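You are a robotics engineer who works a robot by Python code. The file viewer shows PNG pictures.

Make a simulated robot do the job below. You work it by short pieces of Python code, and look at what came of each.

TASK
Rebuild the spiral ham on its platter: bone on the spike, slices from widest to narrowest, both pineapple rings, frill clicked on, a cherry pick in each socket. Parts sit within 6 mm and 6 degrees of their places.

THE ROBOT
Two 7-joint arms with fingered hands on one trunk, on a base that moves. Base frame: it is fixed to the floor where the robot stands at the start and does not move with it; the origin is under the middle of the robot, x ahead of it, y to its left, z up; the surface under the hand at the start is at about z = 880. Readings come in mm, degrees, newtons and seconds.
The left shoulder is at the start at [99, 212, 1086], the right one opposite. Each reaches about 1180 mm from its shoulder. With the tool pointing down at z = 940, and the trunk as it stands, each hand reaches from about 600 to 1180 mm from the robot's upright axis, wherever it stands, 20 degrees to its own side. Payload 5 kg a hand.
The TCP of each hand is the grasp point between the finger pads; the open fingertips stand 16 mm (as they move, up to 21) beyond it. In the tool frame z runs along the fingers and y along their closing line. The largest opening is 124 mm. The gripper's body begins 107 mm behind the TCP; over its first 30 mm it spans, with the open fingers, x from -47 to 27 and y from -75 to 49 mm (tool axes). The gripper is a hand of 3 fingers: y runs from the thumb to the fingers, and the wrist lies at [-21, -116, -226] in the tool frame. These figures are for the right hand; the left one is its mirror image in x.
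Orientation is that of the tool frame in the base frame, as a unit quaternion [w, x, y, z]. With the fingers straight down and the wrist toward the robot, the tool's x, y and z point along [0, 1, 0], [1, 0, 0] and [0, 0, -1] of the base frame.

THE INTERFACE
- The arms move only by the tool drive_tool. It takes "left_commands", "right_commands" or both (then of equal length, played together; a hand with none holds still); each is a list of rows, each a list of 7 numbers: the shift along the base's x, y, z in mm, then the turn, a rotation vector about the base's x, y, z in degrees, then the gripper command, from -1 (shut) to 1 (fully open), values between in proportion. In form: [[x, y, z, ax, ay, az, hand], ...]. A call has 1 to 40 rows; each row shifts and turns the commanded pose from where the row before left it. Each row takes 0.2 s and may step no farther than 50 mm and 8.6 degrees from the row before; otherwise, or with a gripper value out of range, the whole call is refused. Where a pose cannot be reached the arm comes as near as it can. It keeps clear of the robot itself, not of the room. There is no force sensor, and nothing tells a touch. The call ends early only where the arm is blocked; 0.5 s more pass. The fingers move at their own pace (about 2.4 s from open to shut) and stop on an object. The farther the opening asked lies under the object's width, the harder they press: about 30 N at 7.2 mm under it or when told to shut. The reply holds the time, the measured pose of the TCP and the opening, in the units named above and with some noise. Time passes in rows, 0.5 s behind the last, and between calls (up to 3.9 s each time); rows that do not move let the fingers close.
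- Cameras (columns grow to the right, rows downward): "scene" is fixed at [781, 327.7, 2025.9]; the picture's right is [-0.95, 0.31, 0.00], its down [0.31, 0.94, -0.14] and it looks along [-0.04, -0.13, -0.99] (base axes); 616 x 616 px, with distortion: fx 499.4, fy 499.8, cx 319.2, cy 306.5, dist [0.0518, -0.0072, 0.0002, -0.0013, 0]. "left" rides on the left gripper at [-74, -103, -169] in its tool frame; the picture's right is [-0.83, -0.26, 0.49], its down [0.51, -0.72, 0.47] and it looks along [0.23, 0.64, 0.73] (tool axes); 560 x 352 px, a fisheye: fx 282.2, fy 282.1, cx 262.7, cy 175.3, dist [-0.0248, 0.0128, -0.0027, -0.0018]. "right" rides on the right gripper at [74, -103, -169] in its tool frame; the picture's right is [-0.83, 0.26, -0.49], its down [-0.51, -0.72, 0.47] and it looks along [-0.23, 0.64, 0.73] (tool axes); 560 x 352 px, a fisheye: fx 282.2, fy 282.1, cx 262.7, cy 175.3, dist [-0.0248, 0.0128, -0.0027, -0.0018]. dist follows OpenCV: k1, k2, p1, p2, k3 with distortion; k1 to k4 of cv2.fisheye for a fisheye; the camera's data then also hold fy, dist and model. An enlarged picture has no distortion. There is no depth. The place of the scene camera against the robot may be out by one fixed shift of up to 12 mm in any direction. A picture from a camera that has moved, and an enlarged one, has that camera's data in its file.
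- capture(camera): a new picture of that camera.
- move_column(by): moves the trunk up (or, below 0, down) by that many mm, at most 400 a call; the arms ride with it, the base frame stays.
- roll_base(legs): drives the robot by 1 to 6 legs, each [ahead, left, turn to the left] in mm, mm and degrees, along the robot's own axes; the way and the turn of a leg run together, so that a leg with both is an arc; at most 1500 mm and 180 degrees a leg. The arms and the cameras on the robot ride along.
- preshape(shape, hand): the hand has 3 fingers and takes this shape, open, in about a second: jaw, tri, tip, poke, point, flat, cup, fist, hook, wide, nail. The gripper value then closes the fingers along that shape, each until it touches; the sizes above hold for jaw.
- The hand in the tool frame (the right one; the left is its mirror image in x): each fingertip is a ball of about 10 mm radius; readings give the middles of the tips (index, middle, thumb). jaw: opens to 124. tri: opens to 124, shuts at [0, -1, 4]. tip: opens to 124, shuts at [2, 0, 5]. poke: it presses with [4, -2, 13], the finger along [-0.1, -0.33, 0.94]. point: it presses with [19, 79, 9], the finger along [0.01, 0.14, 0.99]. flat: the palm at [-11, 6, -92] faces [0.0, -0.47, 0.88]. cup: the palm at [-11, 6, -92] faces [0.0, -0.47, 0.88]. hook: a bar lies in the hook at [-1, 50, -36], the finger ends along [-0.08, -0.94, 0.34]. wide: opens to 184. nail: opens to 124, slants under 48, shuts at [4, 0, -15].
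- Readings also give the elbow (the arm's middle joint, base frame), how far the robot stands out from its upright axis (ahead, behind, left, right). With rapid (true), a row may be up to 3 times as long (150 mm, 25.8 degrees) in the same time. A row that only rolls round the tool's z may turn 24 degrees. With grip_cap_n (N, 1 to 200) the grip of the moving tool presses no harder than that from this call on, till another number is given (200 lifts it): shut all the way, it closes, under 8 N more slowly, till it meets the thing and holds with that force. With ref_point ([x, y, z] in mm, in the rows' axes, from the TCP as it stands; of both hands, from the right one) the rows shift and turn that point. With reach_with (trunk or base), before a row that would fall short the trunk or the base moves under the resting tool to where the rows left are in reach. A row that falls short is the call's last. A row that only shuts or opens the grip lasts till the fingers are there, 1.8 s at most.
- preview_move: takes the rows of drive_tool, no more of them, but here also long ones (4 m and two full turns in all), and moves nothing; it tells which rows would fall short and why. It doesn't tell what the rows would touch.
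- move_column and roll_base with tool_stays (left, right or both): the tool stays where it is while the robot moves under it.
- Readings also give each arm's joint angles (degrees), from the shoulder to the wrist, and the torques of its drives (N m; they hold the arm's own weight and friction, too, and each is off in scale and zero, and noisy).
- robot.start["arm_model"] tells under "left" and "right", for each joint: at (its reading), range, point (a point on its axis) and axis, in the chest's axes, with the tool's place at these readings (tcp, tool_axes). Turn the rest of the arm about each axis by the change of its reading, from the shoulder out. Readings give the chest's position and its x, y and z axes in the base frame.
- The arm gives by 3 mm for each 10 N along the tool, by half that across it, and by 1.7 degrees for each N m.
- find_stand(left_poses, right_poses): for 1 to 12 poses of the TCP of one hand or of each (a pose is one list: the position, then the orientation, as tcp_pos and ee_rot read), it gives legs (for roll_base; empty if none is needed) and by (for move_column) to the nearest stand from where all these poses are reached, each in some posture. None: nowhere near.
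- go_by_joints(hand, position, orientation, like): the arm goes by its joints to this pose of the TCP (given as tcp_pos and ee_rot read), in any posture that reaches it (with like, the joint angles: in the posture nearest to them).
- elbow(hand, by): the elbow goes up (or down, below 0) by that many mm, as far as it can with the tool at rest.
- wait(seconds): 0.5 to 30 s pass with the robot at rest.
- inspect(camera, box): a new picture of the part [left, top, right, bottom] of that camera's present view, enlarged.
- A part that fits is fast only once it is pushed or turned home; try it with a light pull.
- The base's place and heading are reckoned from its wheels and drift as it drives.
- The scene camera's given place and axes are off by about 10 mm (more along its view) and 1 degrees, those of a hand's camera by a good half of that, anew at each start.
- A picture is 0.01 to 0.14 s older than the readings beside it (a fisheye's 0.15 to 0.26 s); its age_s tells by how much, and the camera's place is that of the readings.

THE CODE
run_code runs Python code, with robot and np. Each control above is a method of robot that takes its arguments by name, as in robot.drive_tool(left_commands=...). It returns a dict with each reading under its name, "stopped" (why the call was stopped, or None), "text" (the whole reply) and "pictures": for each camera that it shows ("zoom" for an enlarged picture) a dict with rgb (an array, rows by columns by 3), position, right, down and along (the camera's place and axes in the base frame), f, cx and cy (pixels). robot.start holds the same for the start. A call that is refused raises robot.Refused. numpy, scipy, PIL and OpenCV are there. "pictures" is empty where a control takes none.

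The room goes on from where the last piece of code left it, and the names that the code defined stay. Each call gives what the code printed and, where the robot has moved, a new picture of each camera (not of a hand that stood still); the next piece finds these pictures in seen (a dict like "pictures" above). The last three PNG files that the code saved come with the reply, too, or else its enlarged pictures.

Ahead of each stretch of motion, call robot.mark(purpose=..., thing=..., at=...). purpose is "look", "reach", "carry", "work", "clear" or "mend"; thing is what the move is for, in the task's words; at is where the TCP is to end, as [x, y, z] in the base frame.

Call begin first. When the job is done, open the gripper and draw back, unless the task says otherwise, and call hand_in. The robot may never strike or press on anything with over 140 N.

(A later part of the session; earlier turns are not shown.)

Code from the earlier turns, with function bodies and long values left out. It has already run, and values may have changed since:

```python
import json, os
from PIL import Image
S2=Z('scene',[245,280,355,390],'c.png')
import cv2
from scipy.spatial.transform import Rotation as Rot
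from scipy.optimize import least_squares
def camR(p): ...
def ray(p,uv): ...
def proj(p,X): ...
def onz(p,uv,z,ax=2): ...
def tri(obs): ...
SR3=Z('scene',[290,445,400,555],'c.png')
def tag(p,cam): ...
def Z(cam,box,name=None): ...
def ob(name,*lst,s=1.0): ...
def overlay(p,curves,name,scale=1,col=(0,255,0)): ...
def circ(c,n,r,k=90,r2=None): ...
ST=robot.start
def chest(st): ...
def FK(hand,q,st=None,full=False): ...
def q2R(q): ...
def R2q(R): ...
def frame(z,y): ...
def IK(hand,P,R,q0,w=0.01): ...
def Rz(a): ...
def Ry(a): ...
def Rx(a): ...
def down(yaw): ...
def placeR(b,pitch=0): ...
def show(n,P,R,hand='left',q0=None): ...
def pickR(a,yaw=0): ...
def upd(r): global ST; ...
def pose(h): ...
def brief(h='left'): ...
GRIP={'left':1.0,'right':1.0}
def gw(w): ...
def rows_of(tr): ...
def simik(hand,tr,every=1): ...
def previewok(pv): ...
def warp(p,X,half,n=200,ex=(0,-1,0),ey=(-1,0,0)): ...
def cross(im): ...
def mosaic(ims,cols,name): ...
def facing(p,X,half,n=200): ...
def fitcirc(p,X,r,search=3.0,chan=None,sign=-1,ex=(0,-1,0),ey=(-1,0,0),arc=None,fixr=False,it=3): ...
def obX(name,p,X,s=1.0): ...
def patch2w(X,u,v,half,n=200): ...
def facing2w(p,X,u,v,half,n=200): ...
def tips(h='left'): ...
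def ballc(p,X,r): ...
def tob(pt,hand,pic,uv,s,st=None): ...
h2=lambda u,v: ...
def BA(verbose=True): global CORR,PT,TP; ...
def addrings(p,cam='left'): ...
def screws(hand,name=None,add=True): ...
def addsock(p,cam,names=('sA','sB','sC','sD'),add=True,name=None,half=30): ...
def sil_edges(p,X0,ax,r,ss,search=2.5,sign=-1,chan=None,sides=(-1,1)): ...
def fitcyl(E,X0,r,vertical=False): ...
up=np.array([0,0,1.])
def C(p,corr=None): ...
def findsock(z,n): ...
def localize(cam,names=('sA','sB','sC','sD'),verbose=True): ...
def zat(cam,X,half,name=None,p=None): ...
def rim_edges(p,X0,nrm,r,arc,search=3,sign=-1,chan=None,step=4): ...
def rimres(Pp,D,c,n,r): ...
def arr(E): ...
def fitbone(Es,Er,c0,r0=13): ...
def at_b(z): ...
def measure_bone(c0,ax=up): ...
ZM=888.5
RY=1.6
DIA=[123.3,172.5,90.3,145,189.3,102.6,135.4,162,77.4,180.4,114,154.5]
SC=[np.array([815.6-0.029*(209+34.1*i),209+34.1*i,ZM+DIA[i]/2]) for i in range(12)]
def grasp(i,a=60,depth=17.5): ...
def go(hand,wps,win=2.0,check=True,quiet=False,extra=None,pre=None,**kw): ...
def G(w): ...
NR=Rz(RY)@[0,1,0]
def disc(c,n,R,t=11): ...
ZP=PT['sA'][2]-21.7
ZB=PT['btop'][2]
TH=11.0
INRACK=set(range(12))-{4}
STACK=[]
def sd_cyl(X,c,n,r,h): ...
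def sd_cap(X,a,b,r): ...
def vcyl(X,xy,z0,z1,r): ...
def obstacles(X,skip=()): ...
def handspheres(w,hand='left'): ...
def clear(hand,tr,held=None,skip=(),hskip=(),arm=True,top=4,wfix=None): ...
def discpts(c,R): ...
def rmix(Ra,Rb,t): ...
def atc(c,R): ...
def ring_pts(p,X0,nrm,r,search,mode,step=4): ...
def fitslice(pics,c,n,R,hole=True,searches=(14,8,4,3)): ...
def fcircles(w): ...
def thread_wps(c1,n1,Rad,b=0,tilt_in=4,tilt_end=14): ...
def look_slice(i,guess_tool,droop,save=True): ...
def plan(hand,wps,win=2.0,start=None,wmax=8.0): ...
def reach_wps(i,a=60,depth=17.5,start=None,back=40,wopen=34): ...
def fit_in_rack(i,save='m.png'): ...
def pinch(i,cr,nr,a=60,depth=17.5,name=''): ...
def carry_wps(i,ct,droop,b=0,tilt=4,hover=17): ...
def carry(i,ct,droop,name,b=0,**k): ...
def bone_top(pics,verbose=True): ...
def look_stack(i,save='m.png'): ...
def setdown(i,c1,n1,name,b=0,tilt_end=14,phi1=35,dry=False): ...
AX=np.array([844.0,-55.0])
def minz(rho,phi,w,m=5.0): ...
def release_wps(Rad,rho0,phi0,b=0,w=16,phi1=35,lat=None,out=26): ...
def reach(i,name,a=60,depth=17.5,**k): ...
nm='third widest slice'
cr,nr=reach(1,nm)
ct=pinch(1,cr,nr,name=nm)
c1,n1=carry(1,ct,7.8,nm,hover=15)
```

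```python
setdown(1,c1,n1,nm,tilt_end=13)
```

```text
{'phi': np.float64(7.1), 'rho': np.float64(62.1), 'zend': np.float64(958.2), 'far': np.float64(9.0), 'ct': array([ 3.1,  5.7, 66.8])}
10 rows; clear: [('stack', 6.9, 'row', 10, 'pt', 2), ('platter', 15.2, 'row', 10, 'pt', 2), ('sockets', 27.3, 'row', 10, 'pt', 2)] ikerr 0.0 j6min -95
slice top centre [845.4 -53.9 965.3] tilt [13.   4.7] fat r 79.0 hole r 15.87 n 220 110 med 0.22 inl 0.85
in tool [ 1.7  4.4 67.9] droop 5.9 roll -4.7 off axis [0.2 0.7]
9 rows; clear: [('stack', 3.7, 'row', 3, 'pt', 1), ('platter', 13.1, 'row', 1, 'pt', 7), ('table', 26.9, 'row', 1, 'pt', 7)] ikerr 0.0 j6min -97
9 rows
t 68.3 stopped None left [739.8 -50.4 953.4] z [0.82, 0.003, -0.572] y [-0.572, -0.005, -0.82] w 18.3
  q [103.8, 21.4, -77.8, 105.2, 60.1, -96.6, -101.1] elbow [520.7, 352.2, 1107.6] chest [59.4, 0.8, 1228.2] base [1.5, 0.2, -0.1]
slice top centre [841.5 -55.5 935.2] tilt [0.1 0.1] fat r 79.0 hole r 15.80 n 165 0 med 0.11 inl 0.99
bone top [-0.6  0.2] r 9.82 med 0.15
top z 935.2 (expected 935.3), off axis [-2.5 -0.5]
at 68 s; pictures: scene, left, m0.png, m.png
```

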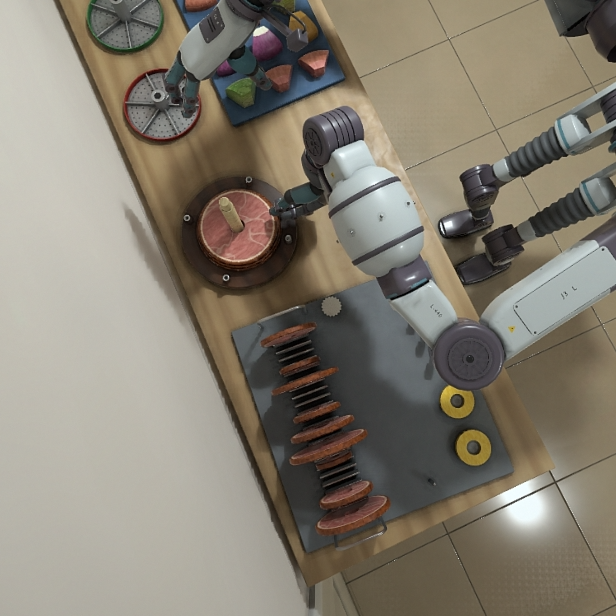

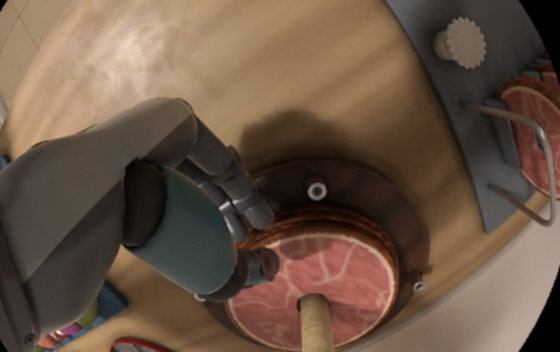

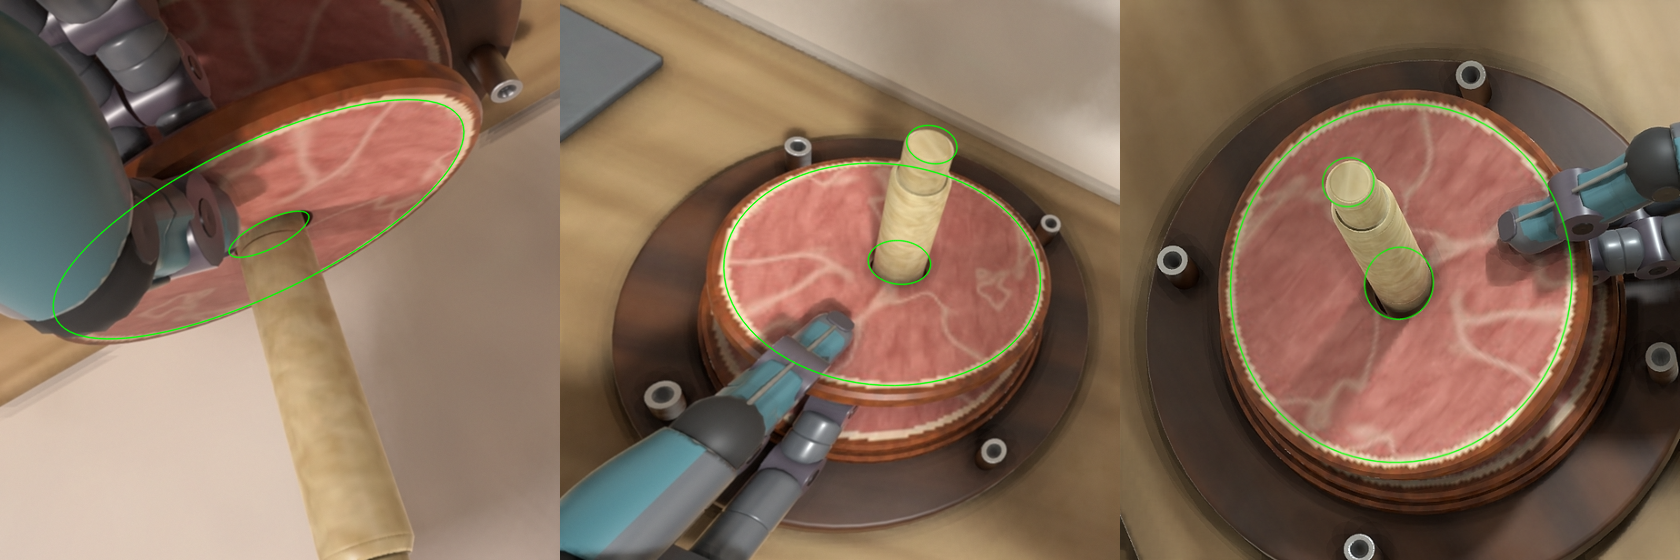

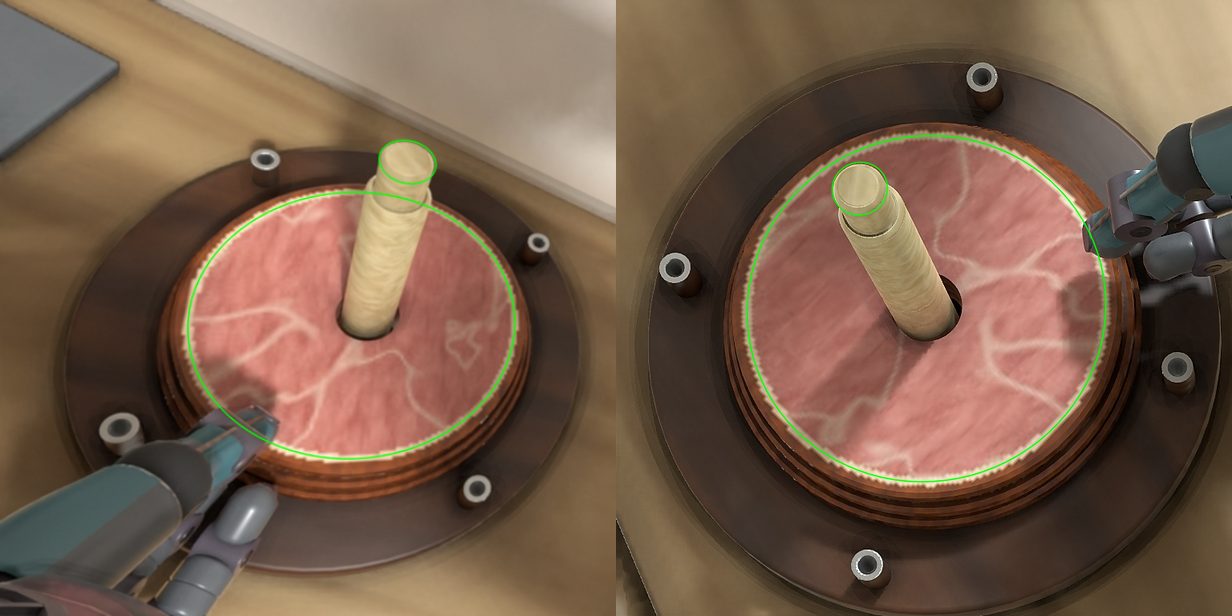

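```python
def pinch(i,cr,nr,a=60,depth=17.5,name='',w=24,dy=0.8):
    R=pickR(a,RY); d=DIA[i]/2-depth; Pg=cr-R@np.array([2.0,0,d]); Pg-=nr*((Pg-cr)@nr); Pg+=R[:,1]*1.0+NR*dy
    P0_,R0=pose('left'); wps=[(Pg,R,gw(w),16)]; INRACK.discard(i)
    m=clear('left',plan('left',wps),arm=False,top=3)
    if m<1.5: INRACK.add(i); raise RuntimeError('tight')
    robot.mark(purpose='reach',thing=name,at=Pg.tolist()); go('left',wps,extra=[G(0)],quiet=True)
    P,R=pose('left'); print('pinch',P-Pg,ST['left_gripper_width'],ST['left_fingertips'])
    assert 2<ST['left_gripper_width']<11
    return R.T@(cr-P)
nm='fourth widest slice'
cr,nr=reach(7,nm,a=70,depth=11.5,wopen=30,back=34)
assert np.abs(cr-SC[7]).max()<3.5
ct=pinch(7,cr,nr,a=70,depth=11.5,name=nm,w=22,dy=1.5)
c1,n1=carry(7,ct,6.0,nm,hover=15)
```

```text
17 rows; clear: [('slice7', 15.9, 'row', 17, 'pt', 10), ('stack', 23.7, 'row', 1, 'pt', 5), ('platter', 30.9, 'row', 1, 'pt', 1), ('slice6', 33.6, 'row', 17, 'pt', 0)] ikerr 0.0 j6min -100
18 rows
t 72.4 stopped None left [ 766.9  443.3 1067.1] z [0.339, 0.011, -0.941] y [0.029, -1.0, -0.001] w 31.7
  q [87.0, 61.1, -35.0, 85.7, 102.6, -85.9, -75.9] elbow [301.0, 619.0, 1115.0] chest [57.3, -0.6, 1228.8] base [1.5, 0.2, -0.1]
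in rack: shift [-0.9 -0.1  1.7] yaw,lean [0.3 0.3] ring 76.3 of 81.0 [55, 49] med 0.09
5 rows; clear: [('slice6', 3.8, 'row', 5, 'pt', 0), ('slice5', 49.9, 'row', 5, 'pt', 0), ('slice8', 58.5, 'row', 5, 'pt', 10)] ikerr 0 
pinch [-0.4  0.4 -2.4] 7.5 [[-9.4, 12.1, 4.7], [16.0, 13.5, 3.9], [0.7, -13.7, 3.3]]
23 rows; clear: [('slice6', 9.5, 'row', 1, 'pt', 0), ('held-slice6', 15.5, 'row', 6, 'pt', 147), ('held-slice8', 23.2, 'row', 1, 'pt', 113), ('held-slice3', 33.4, 'row', 11, 'pt', 145), ('held-bone', 34.9, 'row', 21, 'pt', 200)] ikerr 0.0 j6min -97
23 rows
t 79.7 stopped None left [ 777.6  -51.3 1112.6] z [0.999, -0.0, 0.034] y [0.034, 0.006, -0.999] w 5.9
  q [111.1, 23.0, -82.0, 115.8, 30.6, -96.2, -95.4] elbow [529.0, 365.7, 1162.6] chest [58.7, -0.1, 1229.7] base [1.5, 0.2, -0.1]
slice top centre [ 844.7  -52.8 1114.3] tilt [ 2.8 -0.6] fat r 74.5 hole r 15.70 n 215 135 med 0.16 inl 0.93
in tool [ 1.5  6.  66.7] droop 4.8 roll 0.2 off axis [0.5 2.2]
at 80 s; pictures: scene, left, r.png, m.png
```

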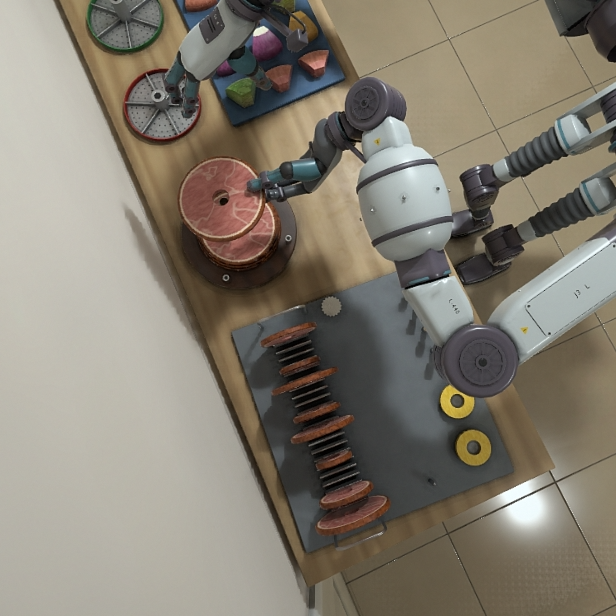

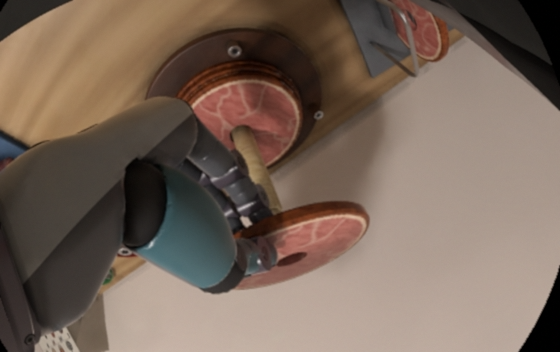

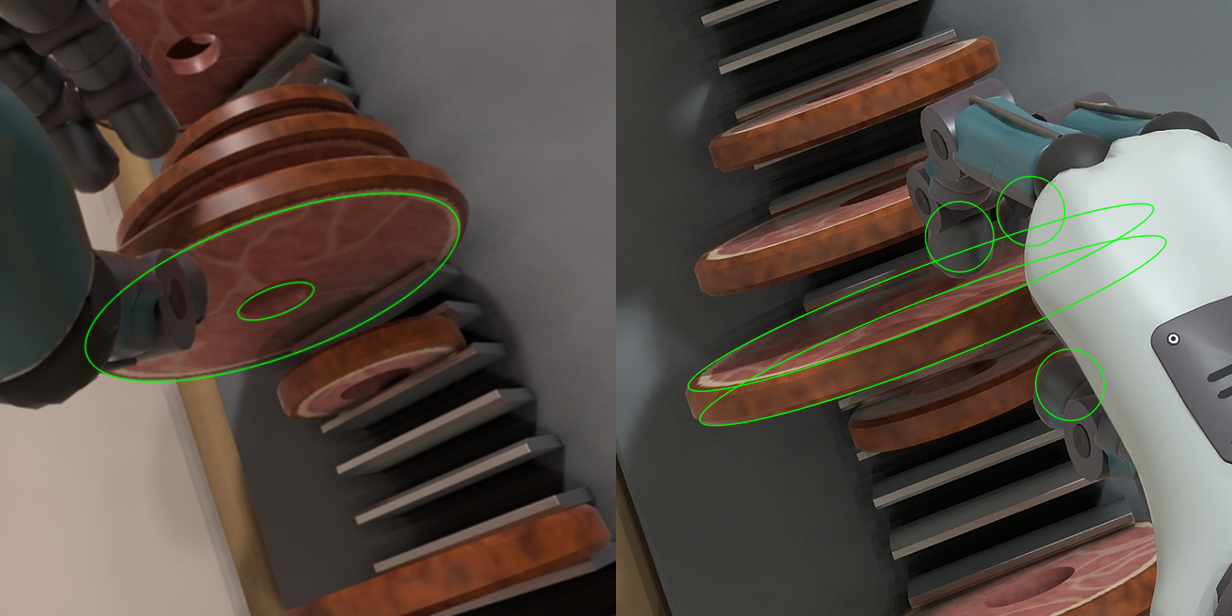

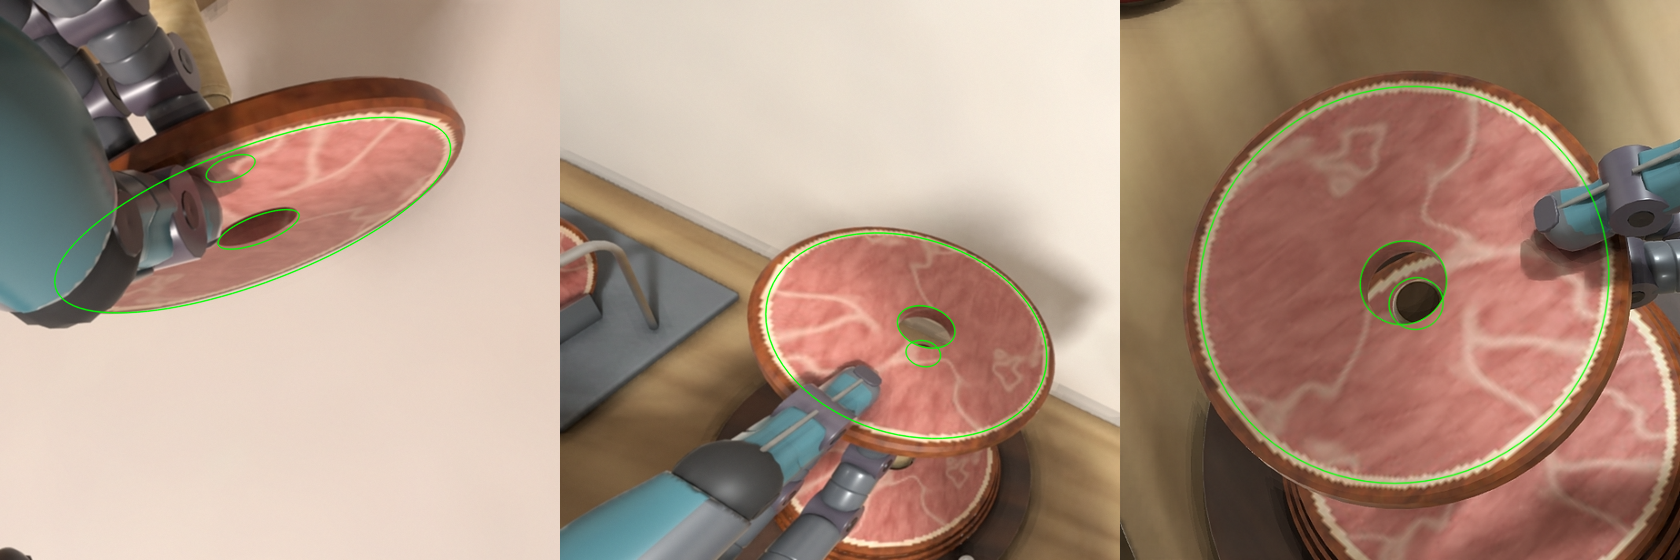

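```python
print('handle B',onz(C(SR3),[(266,577),(532,464)],ZM+103),'handle A',onz(C(S2),[(72,238),(328,147)],ZM+103))
setdown(7,c1,n1,nm,tilt_end=13)
```

```text
handle B [[844.3 625.5 991.5]
 [747.  620.  991.5]] handle A [[859.2 170.4 991.5]
 [761.1 168.2 991.5]]
{'phi': np.float64(8.2), 'rho': np.float64(61.9), 'zend': np.float64(963.0), 'far': np.float64(4.0), 'ct': array([ 1.5,  6. , 66.7])}
10 rows; clear: [('stack', 4.1, 'row', 10, 'pt', 6), ('platter', 22.5, 'row', 10, 'pt', 7), ('sockets', 30.2, 'row', 10, 'pt', 2)] ikerr 0.0 j6min -96
slice top centre [845.3 -54.7 970.4] tilt [14.1  0.6] fat r 74.8 hole r 15.93 n 219 125 med 0.21 inl 0.88
in tool [ 1.9  4.3 67.3] droop 5.7 roll -0.4 off axis [0.  0.2]
9 rows; clear: [('stack', 0.6, 'row', 1, 'pt', 1), ('platter', 20.8, 'row', 1, 'pt', 2), ('sockets', 29.9, 'row', 1, 'pt', 2)] ikerr 0.0 j6min -97
9 rows
t 84.2 stopped None left [747.  -51.8 963.9] z [0.817, -0.001, -0.576] y [-0.576, 0.006, -0.817] w 18.3
  q [104.6, 20.8, -77.3, 104.1, 61.0, -97.2, -102.2] elbow [523.1, 349.0, 1115.4] chest [58.1, 0.0, 1229.4] base [1.5, 0.2, -0.1]
slice top centre [841.7 -55.3 946.1] tilt [0. 0.] fat r 74.6 hole r 15.80 n 164 0 med 0.14 inl 0.99
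bone top [-0.7 -0. ] r 9.55 med 0.18
top z 946.1 (expected 946.2), off axis [-2.3 -0.3]
at 84 s; pictures: scene, left, m0.png, m.png
```

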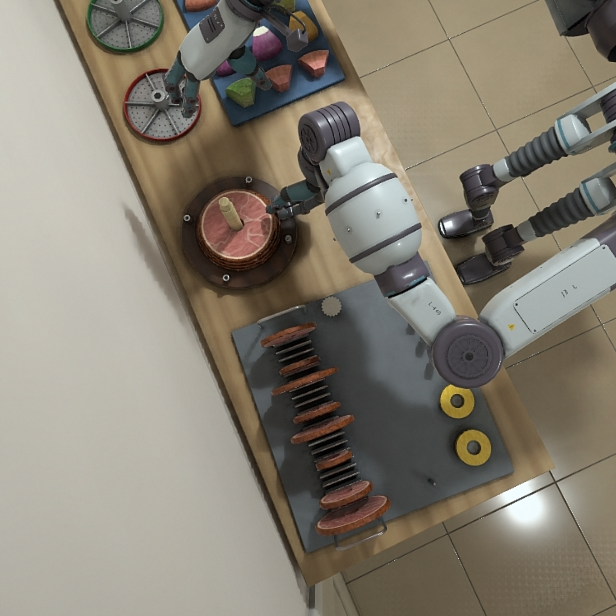

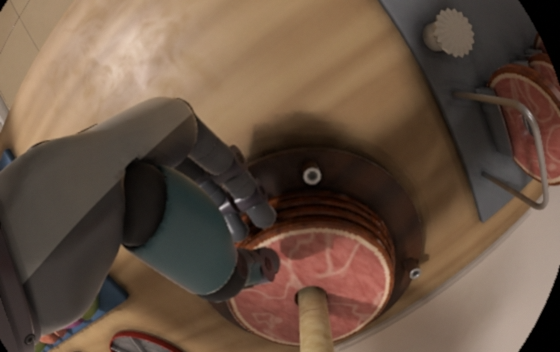

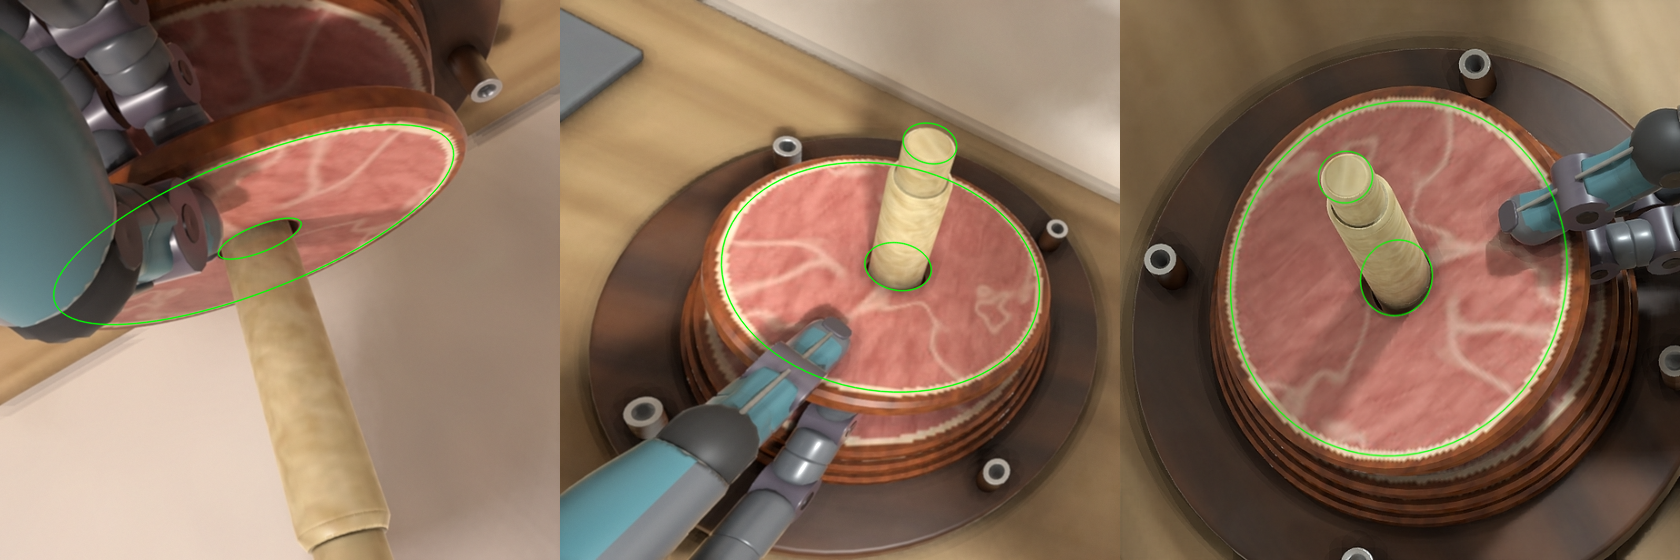

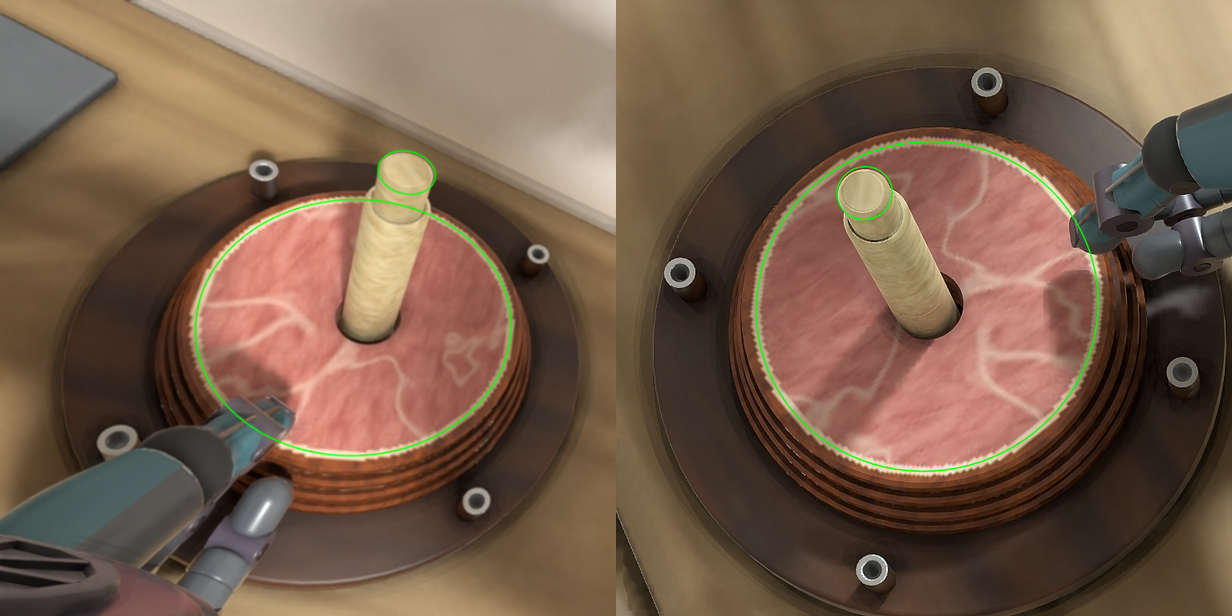

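```python
def fetch(i,name,a=60,depth=14,w=26,dy=0.8,back=30):
    W,_,R=reach_wps(i,a,depth,back=back,wopen=w); cr=SC[i]; d=DIA[i]/2-depth
    Pg=cr-R@np.array([2.0,0,d])+R[:,1]*1.0+NR*dy
    W=W[:-1]+[(Pg-R[:,2]*(back-8),R,gw(w),18),(Pg,R,gw(w),13)]
    tr=plan('left',W); m=clear('left',tr[1:],top=4)
    if m<2: raise RuntimeError('tight')
    robot.mark(purpose='reach',thing=name,at=Pg.tolist()); go('left',W,extra=[G(0)]); INRACK.discard(i)
    P,R=pose('left'); print('pinch',P-Pg,ST['left_gripper_width'],ST['left_fingertips'])
    assert 2<ST['left_gripper_width']<11
    return R.T@(cr-P)
nm='fifth widest slice'
ct=fetch(11,nm)
c1,n1=carry(11,ct,4.5,nm,hover=14)
```

```text
22 rows; clear: [('slice11', 5.8, 'row', 20, 'pt', 10), ('slice10', 9.6, 'row', 22, 'pt', 0), ('handleB', 14.4, 'row', 22, 'pt', 10), ('stack', 23.0, 'row', 1, 'pt', 5)] ikerr 0.0 j6min -99
24 rows
t 90.4 stopped None left [ 765.5  578.3 1019. ] z [0.5, 0.015, -0.866] y [0.029, -1.0, -0.0] w 6.3
  q [77.2, 68.7, -31.3, 77.6, 109.1, -78.0, -98.4] elbow [237.5, 649.7, 1118.8] chest [58.1, -0.7, 1232.8] base [1.5, 0.2, -0.1]
pinch [ 0.2 -4.7 -0.5] 6.3 [[-8.6, 11.9, 4.3], [14.7, 11.7, 4.7], [-0.1, -13.7, 3.1]]
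23 rows; clear: [('slice10', 12.6, 'row', 1, 'pt', 0), ('held-slice10', 21.2, 'row', 5, 'pt', 145), ('handleB', 25.7, 'row', 1, 'pt', 10), ('held-handleB', 30.9, 'row', 1, 'pt', 92), ('held-bone', 35.1, 'row', 23, 'pt', 218)] ikerr 0.0 j6min -97
23 rows
t 95.6 stopped None left [ 780.6  -49.1 1110.3] z [1.0, -0.002, 0.008] y [0.008, -0.002, -1.0] w 4.8
  q [107.8, 22.7, -78.0, 115.0, 29.9, -97.1, -98.6] elbow [525.2, 364.3, 1141.5] chest [58.8, -0.1, 1229.2] base [1.5, 0.2, -0.1]
slice top centre [ 843.5  -50.3 1114.2] tilt [2.3 0.9] fat r 69.9 hole r 15.68 n 237 131 med 0.28 inl 0.74
in tool [ 1.2  2.  62.6] droop 2.7 roll -0.8 off axis [-0.8  4.6]
at 96 s; pictures: scene, left, m.png
```

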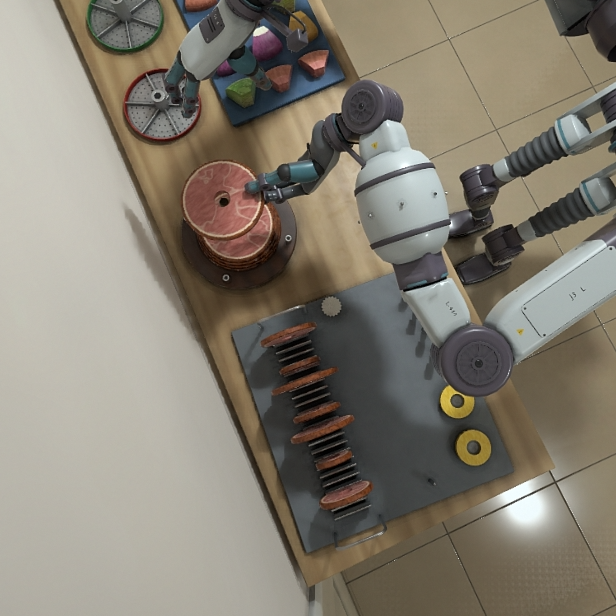

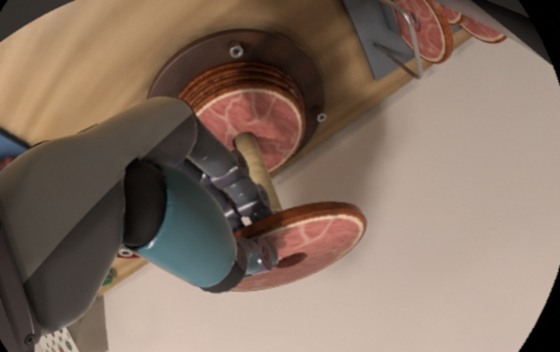

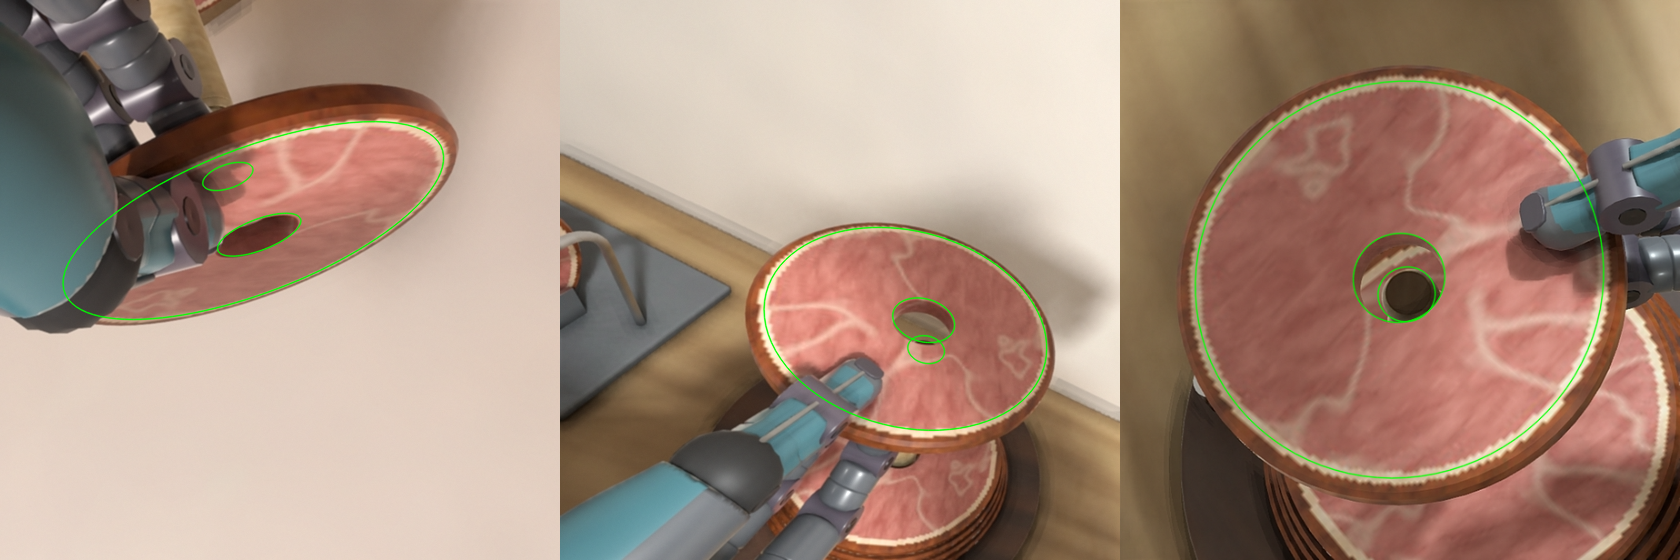

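```python
setdown(11,c1,n1,nm,tilt_end=13)
```

```text
{'phi': np.float64(10.3), 'rho': np.float64(58.5), 'zend': np.float64(974.6), 'far': np.float64(5.7), 'ct': array([ 1.2,  2. , 62.6])}
10 rows; clear: [('stack', 3.1, 'row', 10, 'pt', 1), ('bone', 31.0, 'row', 10, 'pt', 10), ('platter', 33.4, 'row', 10, 'pt', 2)] ikerr 0.0 j6min -97
slice top centre [844.8 -56.5 982. ] tilt [12.4  2. ] fat r 70.1 hole r 15.65 n 208 113 med 0.19 inl 0.85
in tool [-0.2  2.5 61.9] droop 2.6 roll -1.7 off axis [-0.4 -1.7]
9 rows; clear: [('stack', 0.9, 'row', 1, 'pt', 1), ('bone', 29.5, 'row', 3, 'pt', 10), ('platter', 32.7, 'row', 1, 'pt', 2)] ikerr 0.0 j6min -101
9 rows
t 100.3 stopped None left [751.4 -57.4 972.7] z [0.817, -0.0, -0.576] y [-0.576, 0.003, -0.817] w 18.9
  q [101.9, 19.4, -72.8, 103.2, 58.9, -100.5, -104.5] elbow [522.0, 339.8, 1096.8] chest [58.4, -0.2, 1228.5] base [1.5, 0.2, -0.1]
slice top centre [842.3 -56.2 957.1] tilt [0.1 0.1] fat r 70.1 hole r 15.80 n 166 0 med 0.15 inl 0.98
bone top [-0.5 -0. ] r 9.74 med 0.13
top z 957.1 (expected 957.1), off axis [-1.7 -1.2]
at 100 s; pictures: scene, left, m0.png, m.png
```

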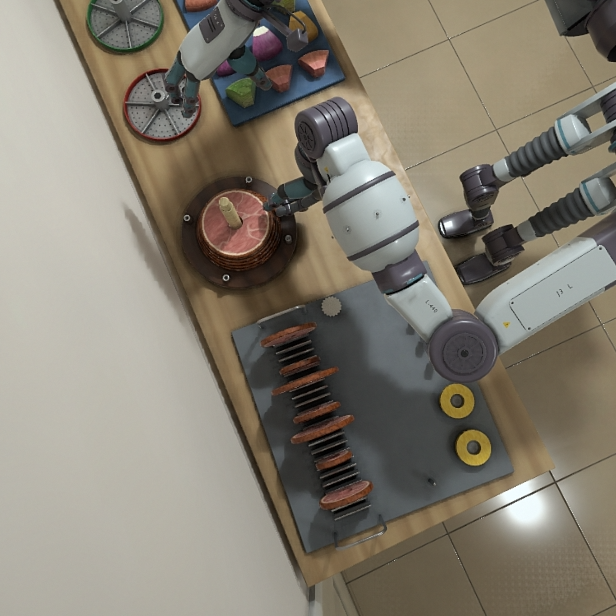

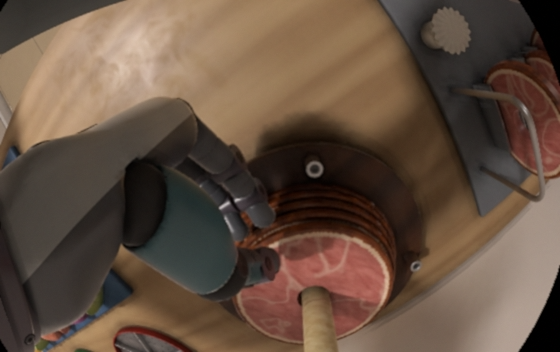

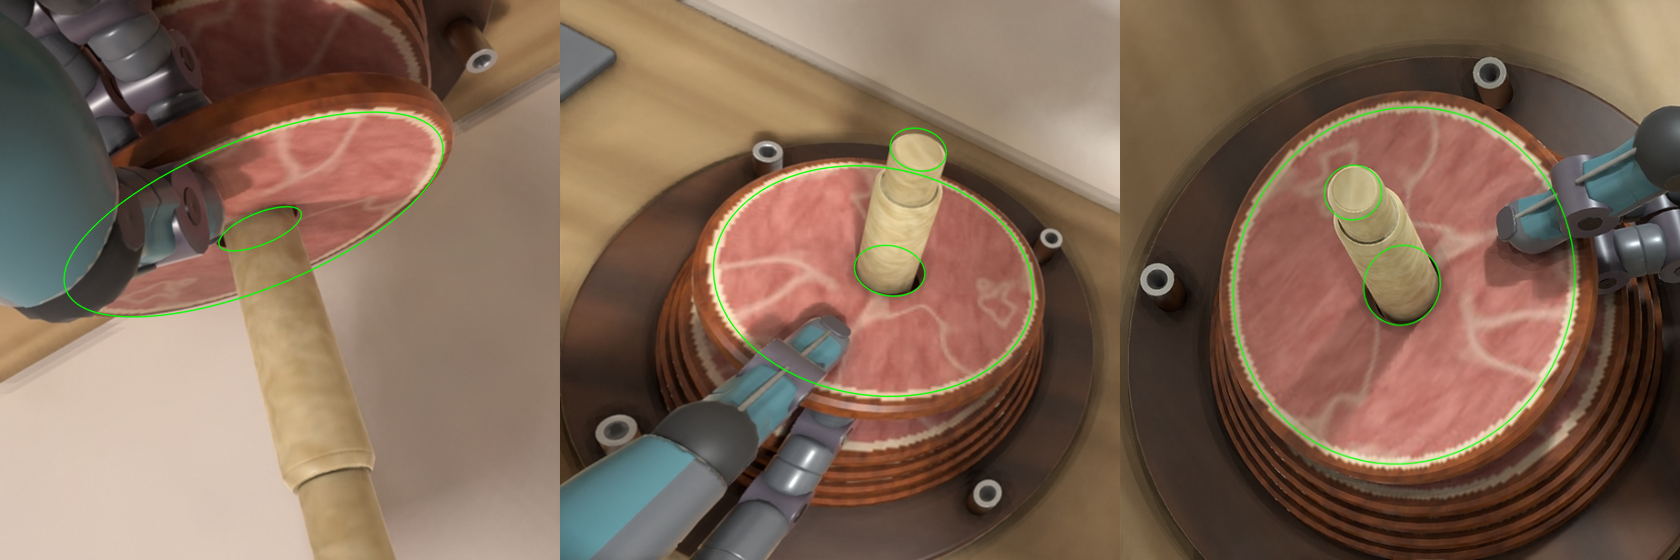

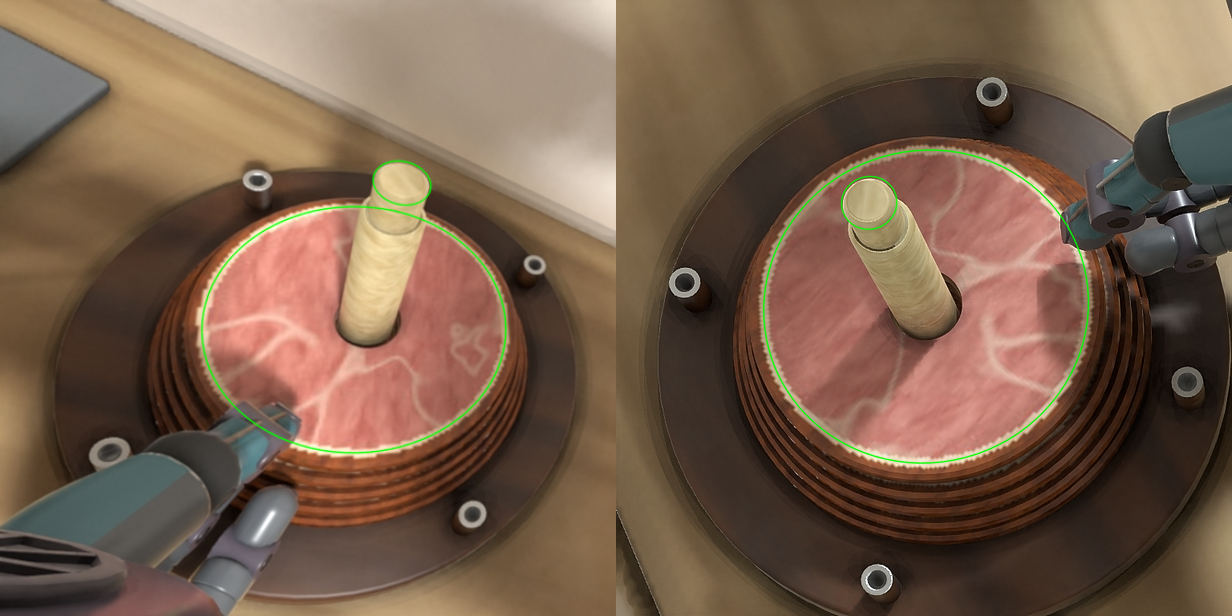

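```python
CMD={h:list(pose(h)) for h in('left','right')}
def go(hand,wps,win=2.0,check=True,quiet=False,extra=None,pre=None,start=None,**kw):
    if pre: GRIP[hand]=pre[-1][6]
    rows=(pre or [])+(rows_of(plan(hand,wps,win,start=start)) if wps else [])+(extra or [])
    assert len(rows)<=40,len(rows)
    if check:
        pv=robot.preview_move(**{hand+'_commands':rows})
        if not previewok(pv): print('PREVIEW:',pv['text']); raise RuntimeError('not in reach')
    r=upd(robot.drive_tool(**{hand+'_commands':rows},**kw)); GRIP[hand]=rows[-1][6]
    for w in rows: CMD[hand]=[CMD[hand][0]+w[:3],Rot.from_rotvec(np.radians(w[3:6])).as_matrix()@CMD[hand][1]]
    if not quiet: print(len(rows),'rows'); brief(hand)
    print('  bias',pose(hand)[0]-CMD[hand][0])
    if r['stopped']: print(r['text']); raise RuntimeError('stopped')
    return r
_cw=carry_wps
def carry_wps(i,ct,droop,b=0,**k):
    W,ctd=_cw(i,ct,droop,b,**k); W=W[:-2]+[(w[0]+[0,-2.0,0],*w[1:]) for w in W[-2:]]; return W,ctd
nm='sixth widest slice'
ct=fetch(3,nm,dy=2.0,w=28)
c1,n1=carry(3,ct,2.5,nm,hover=14); os.replace('m.png','h.png')
assert np.linalg.norm(c1[:2]-AX)<6 and n1[2]>0.985
setdown(3,c1,n1,nm,tilt_end=13)
```

```text
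17 rows; clear: [('slice3', 7.5, 'row', 17, 'pt', 0), ('slice2', 22.6, 'row', 17, 'pt', 0), ('stack', 25.0, 'row', 1, 'pt', 5), ('slice5', 32.7, 'row', 17, 'pt', 10)] ikerr 0.0 j6min -102
19 rows
t 105.5 stopped None left [ 772.5  313.6 1012.9] z [0.5, 0.011, -0.866] y [0.028, -1.0, 0.003] w 4.5
  q [74.8, 55.6, -29.9, 101.8, 89.2, -72.0, -68.3] elbow [299.0, 594.9, 1044.9] chest [57.6, -0.5, 1230.1] base [1.5, 0.2, -0.1]
  bias [-3.1  2.2  2.2]
pinch [-3.1  2.2  2.2] 4.5 [[-8.0, 9.9, 5.8], [14.9, 9.7, 4.1], [0.4, -16.2, 4.3]]
21 rows; clear: [('held-slice2', 21.0, 'row', 5, 'pt', 146), ('held-bone', 25.9, 'row', 21, 'pt', 221), ('slice2', 31.7, 'row', 1, 'pt', 0), ('bone', 38.5, 'row', 21, 'pt', 0), ('slice5', 42.8, 'row', 1, 'pt', 10)] ikerr 0.0 j6min -97
21 rows
t 110.2 stopped None left [ 783.4  -55.3 1107.8] z [1.0, -0.001, -0.031] y [-0.031, 0.007, -0.999] w 1.9
  q [109.9, 22.0, -79.7, 113.5, 33.7, -96.5, -97.6] elbow [524.8, 359.4, 1158.8] chest [57.3, -0.6, 1230.7] base [1.5, 0.2, -0.1]
  bias [-1.8  1.4 -0.3]
slice top centre [ 844.1  -59.5 1111.3] tilt [ 3.7 -4.6] fat r 65.3 hole r 15.67 n 207 146 med 0.17 inl 0.90
in tool [ 3.7  0.1 60.4] droop 1.9 roll 4.1 off axis [-0.3 -4. ]
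{'phi': np.float64(11.1), 'rho': np.float64(56.6), 'zend': np.float64(986.9), 'far': np.float64(8.0), 'ct': array([ 3.7,  0.1, 60.4])}
9 rows; clear: [('stack', 3.0, 'row', 9, 'pt', 6), ('bone', 28.9, 'row', 9, 'pt', 10), ('sockets', 39.4, 'row', 9, 'pt', 2)] ikerr 0.0 j6min -96
  bias [-0.1  1.4  0.3]
slice top centre [846.6 -54.8 993.5] tilt [13.6 -3.2] fat r 65.2 hole r 15.46 n 203 116 med 0.29 inl 0.71
in tool [ 2.9 -0.1 59.8] droop 2.6 roll 2.5 off axis [1.3 0.5]
8 rows; clear: [('stack', -0.1, 'row', 1, 'pt', 6), ('bone', 25.4, 'row', 3, 'pt', 10), ('sockets', 38.2, 'row', 1, 'pt', 2)] ikerr 0.0 j6min -100
8 rows
t 114.2 stopped None left [753.5 -50.4 984.8] z [0.819, -0.002, -0.573] y [-0.573, -0.004, -0.819] w 15.6
  q [104.4, 20.7, -74.6, 103.6, 61.3, -98.9, -103.5] elbow [525.5, 348.5, 1116.3] chest [57.5, 0.1, 1230.2] base [1.5, 0.2, -0.1]
  bias [-1.3  2.2 -0.5]
slice top centre [842.1 -55.3 968.3] tilt [0.2 0.2] fat r 65.3 hole r 15.80 n 166 0 med 0.14 inl 0.98
bone top [-0.5  0.2] r 9.80 med 0.12
top z 968.3 (expected 968.1), off axis [-1.9 -0.3]
at 114 s; pictures: scene, left, h.png, m0.png, m.png
```

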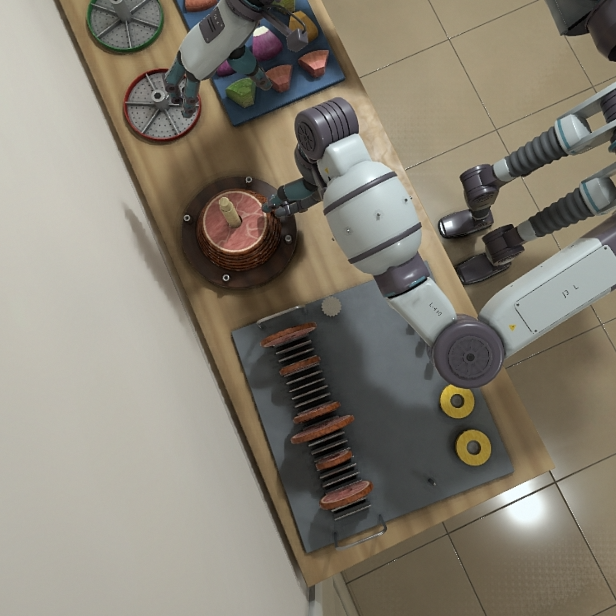

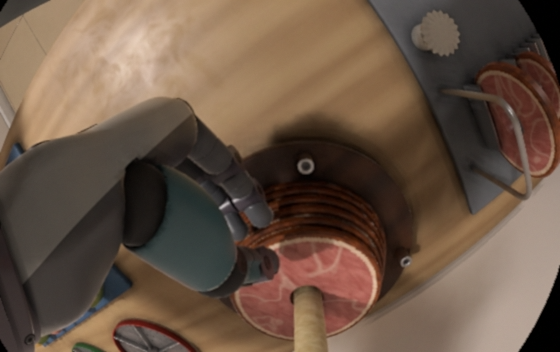

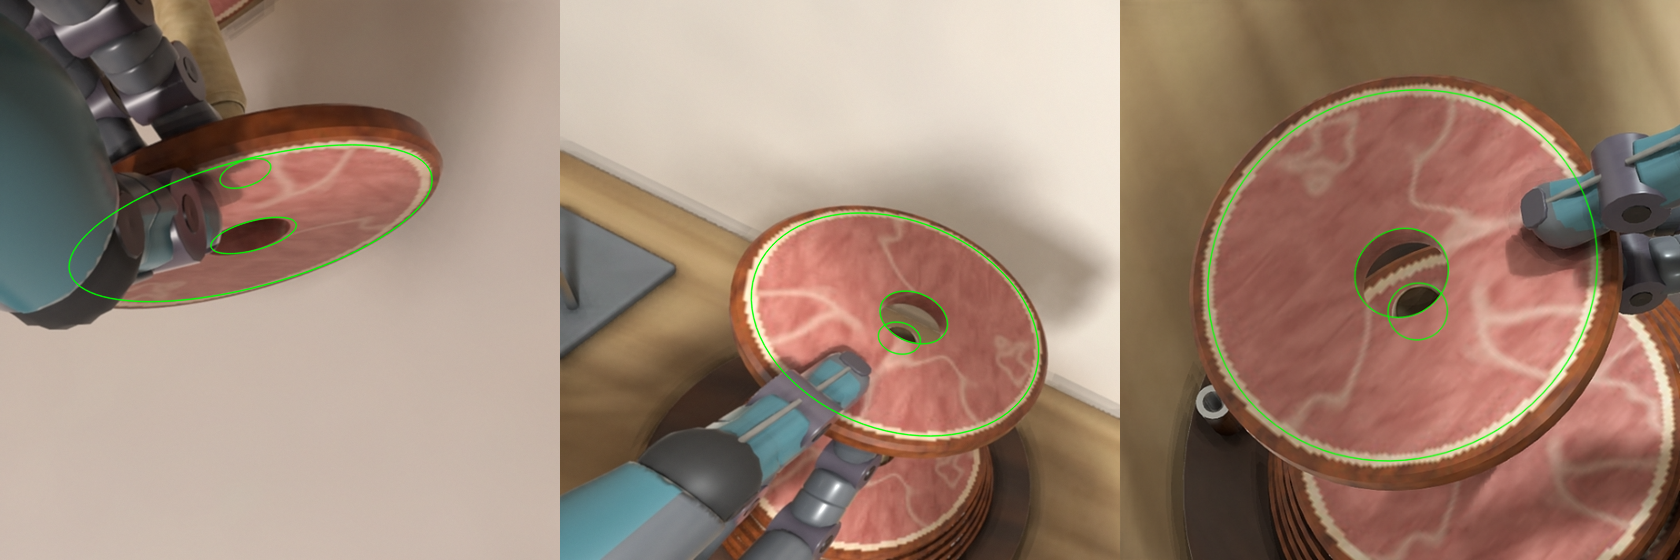

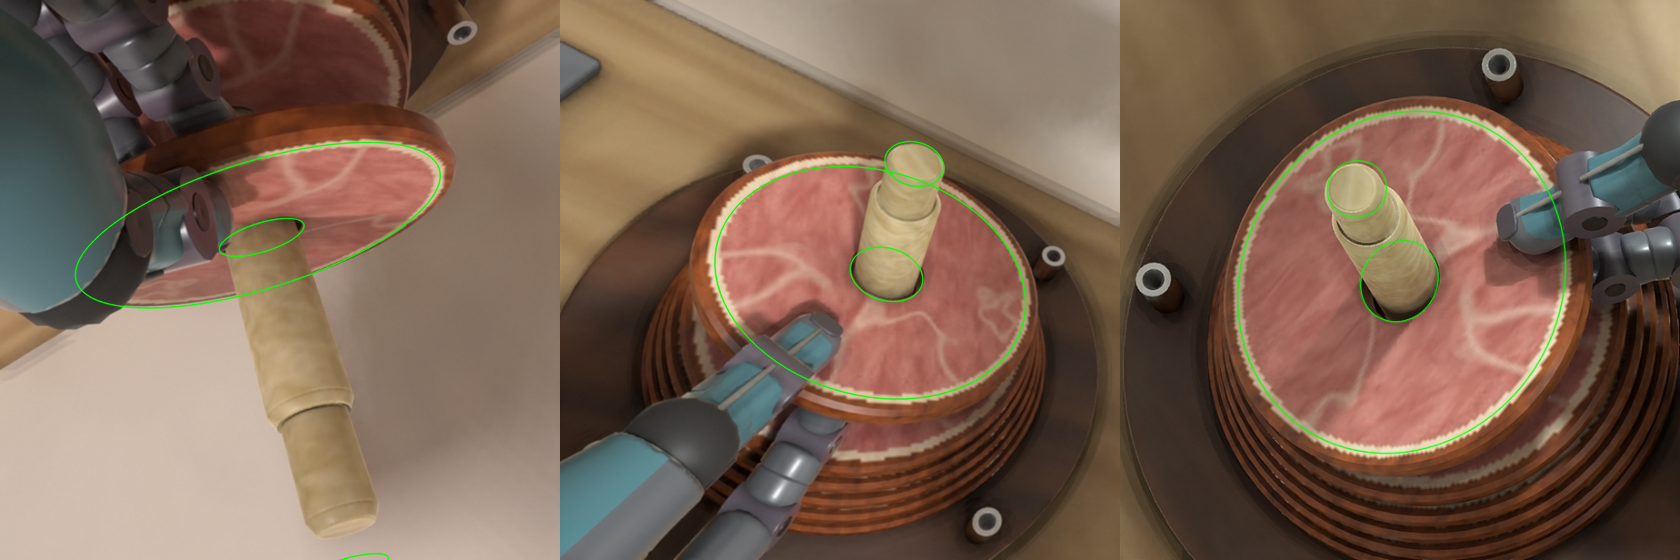

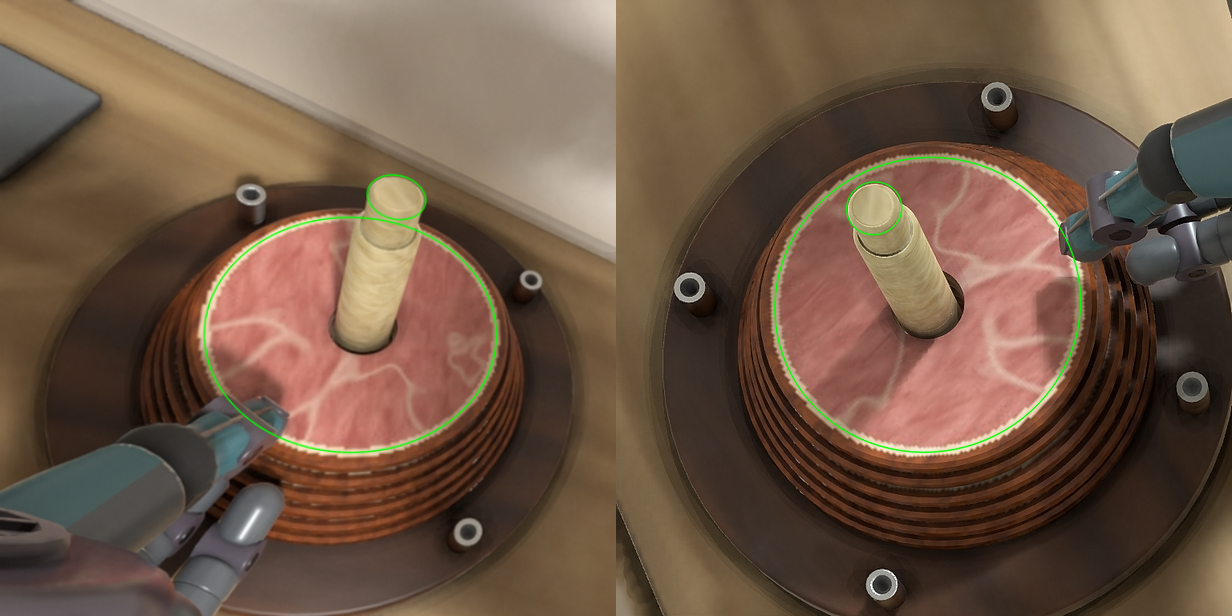

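```python
r=robot.capture(camera='left'); print(r.keys()); print(r['text'])
p=tag(r['pictures']['left'],'left'); P,R=pose('left'); print(p['position'],P+R@[-74,-103,-169],p['age_s'])
r2=robot.capture(camera='left'); print(r2['pictures']['left']['position'],r2['pictures']['left']['age_s'])
z=zat('left',np.r_[AX,1020],100,None,p); overlay(z,[circ(PT['btop'],up,10),circ(np.r_[AX,968.3],up,13)]+[circ(PT[n],up,7) for n in('sA','sB','sC','sD')],'a.png',2)
```

```text
dict_keys(['stopped', 'text', 'taken', 'pictures'])
taken
[ 672.7   24.1 1165.1] [ 674.1   24.5 1165.7] 0.227
[ 672.7   24.1 1165.1] 0.227
at 114 s; pictures: a.png
```

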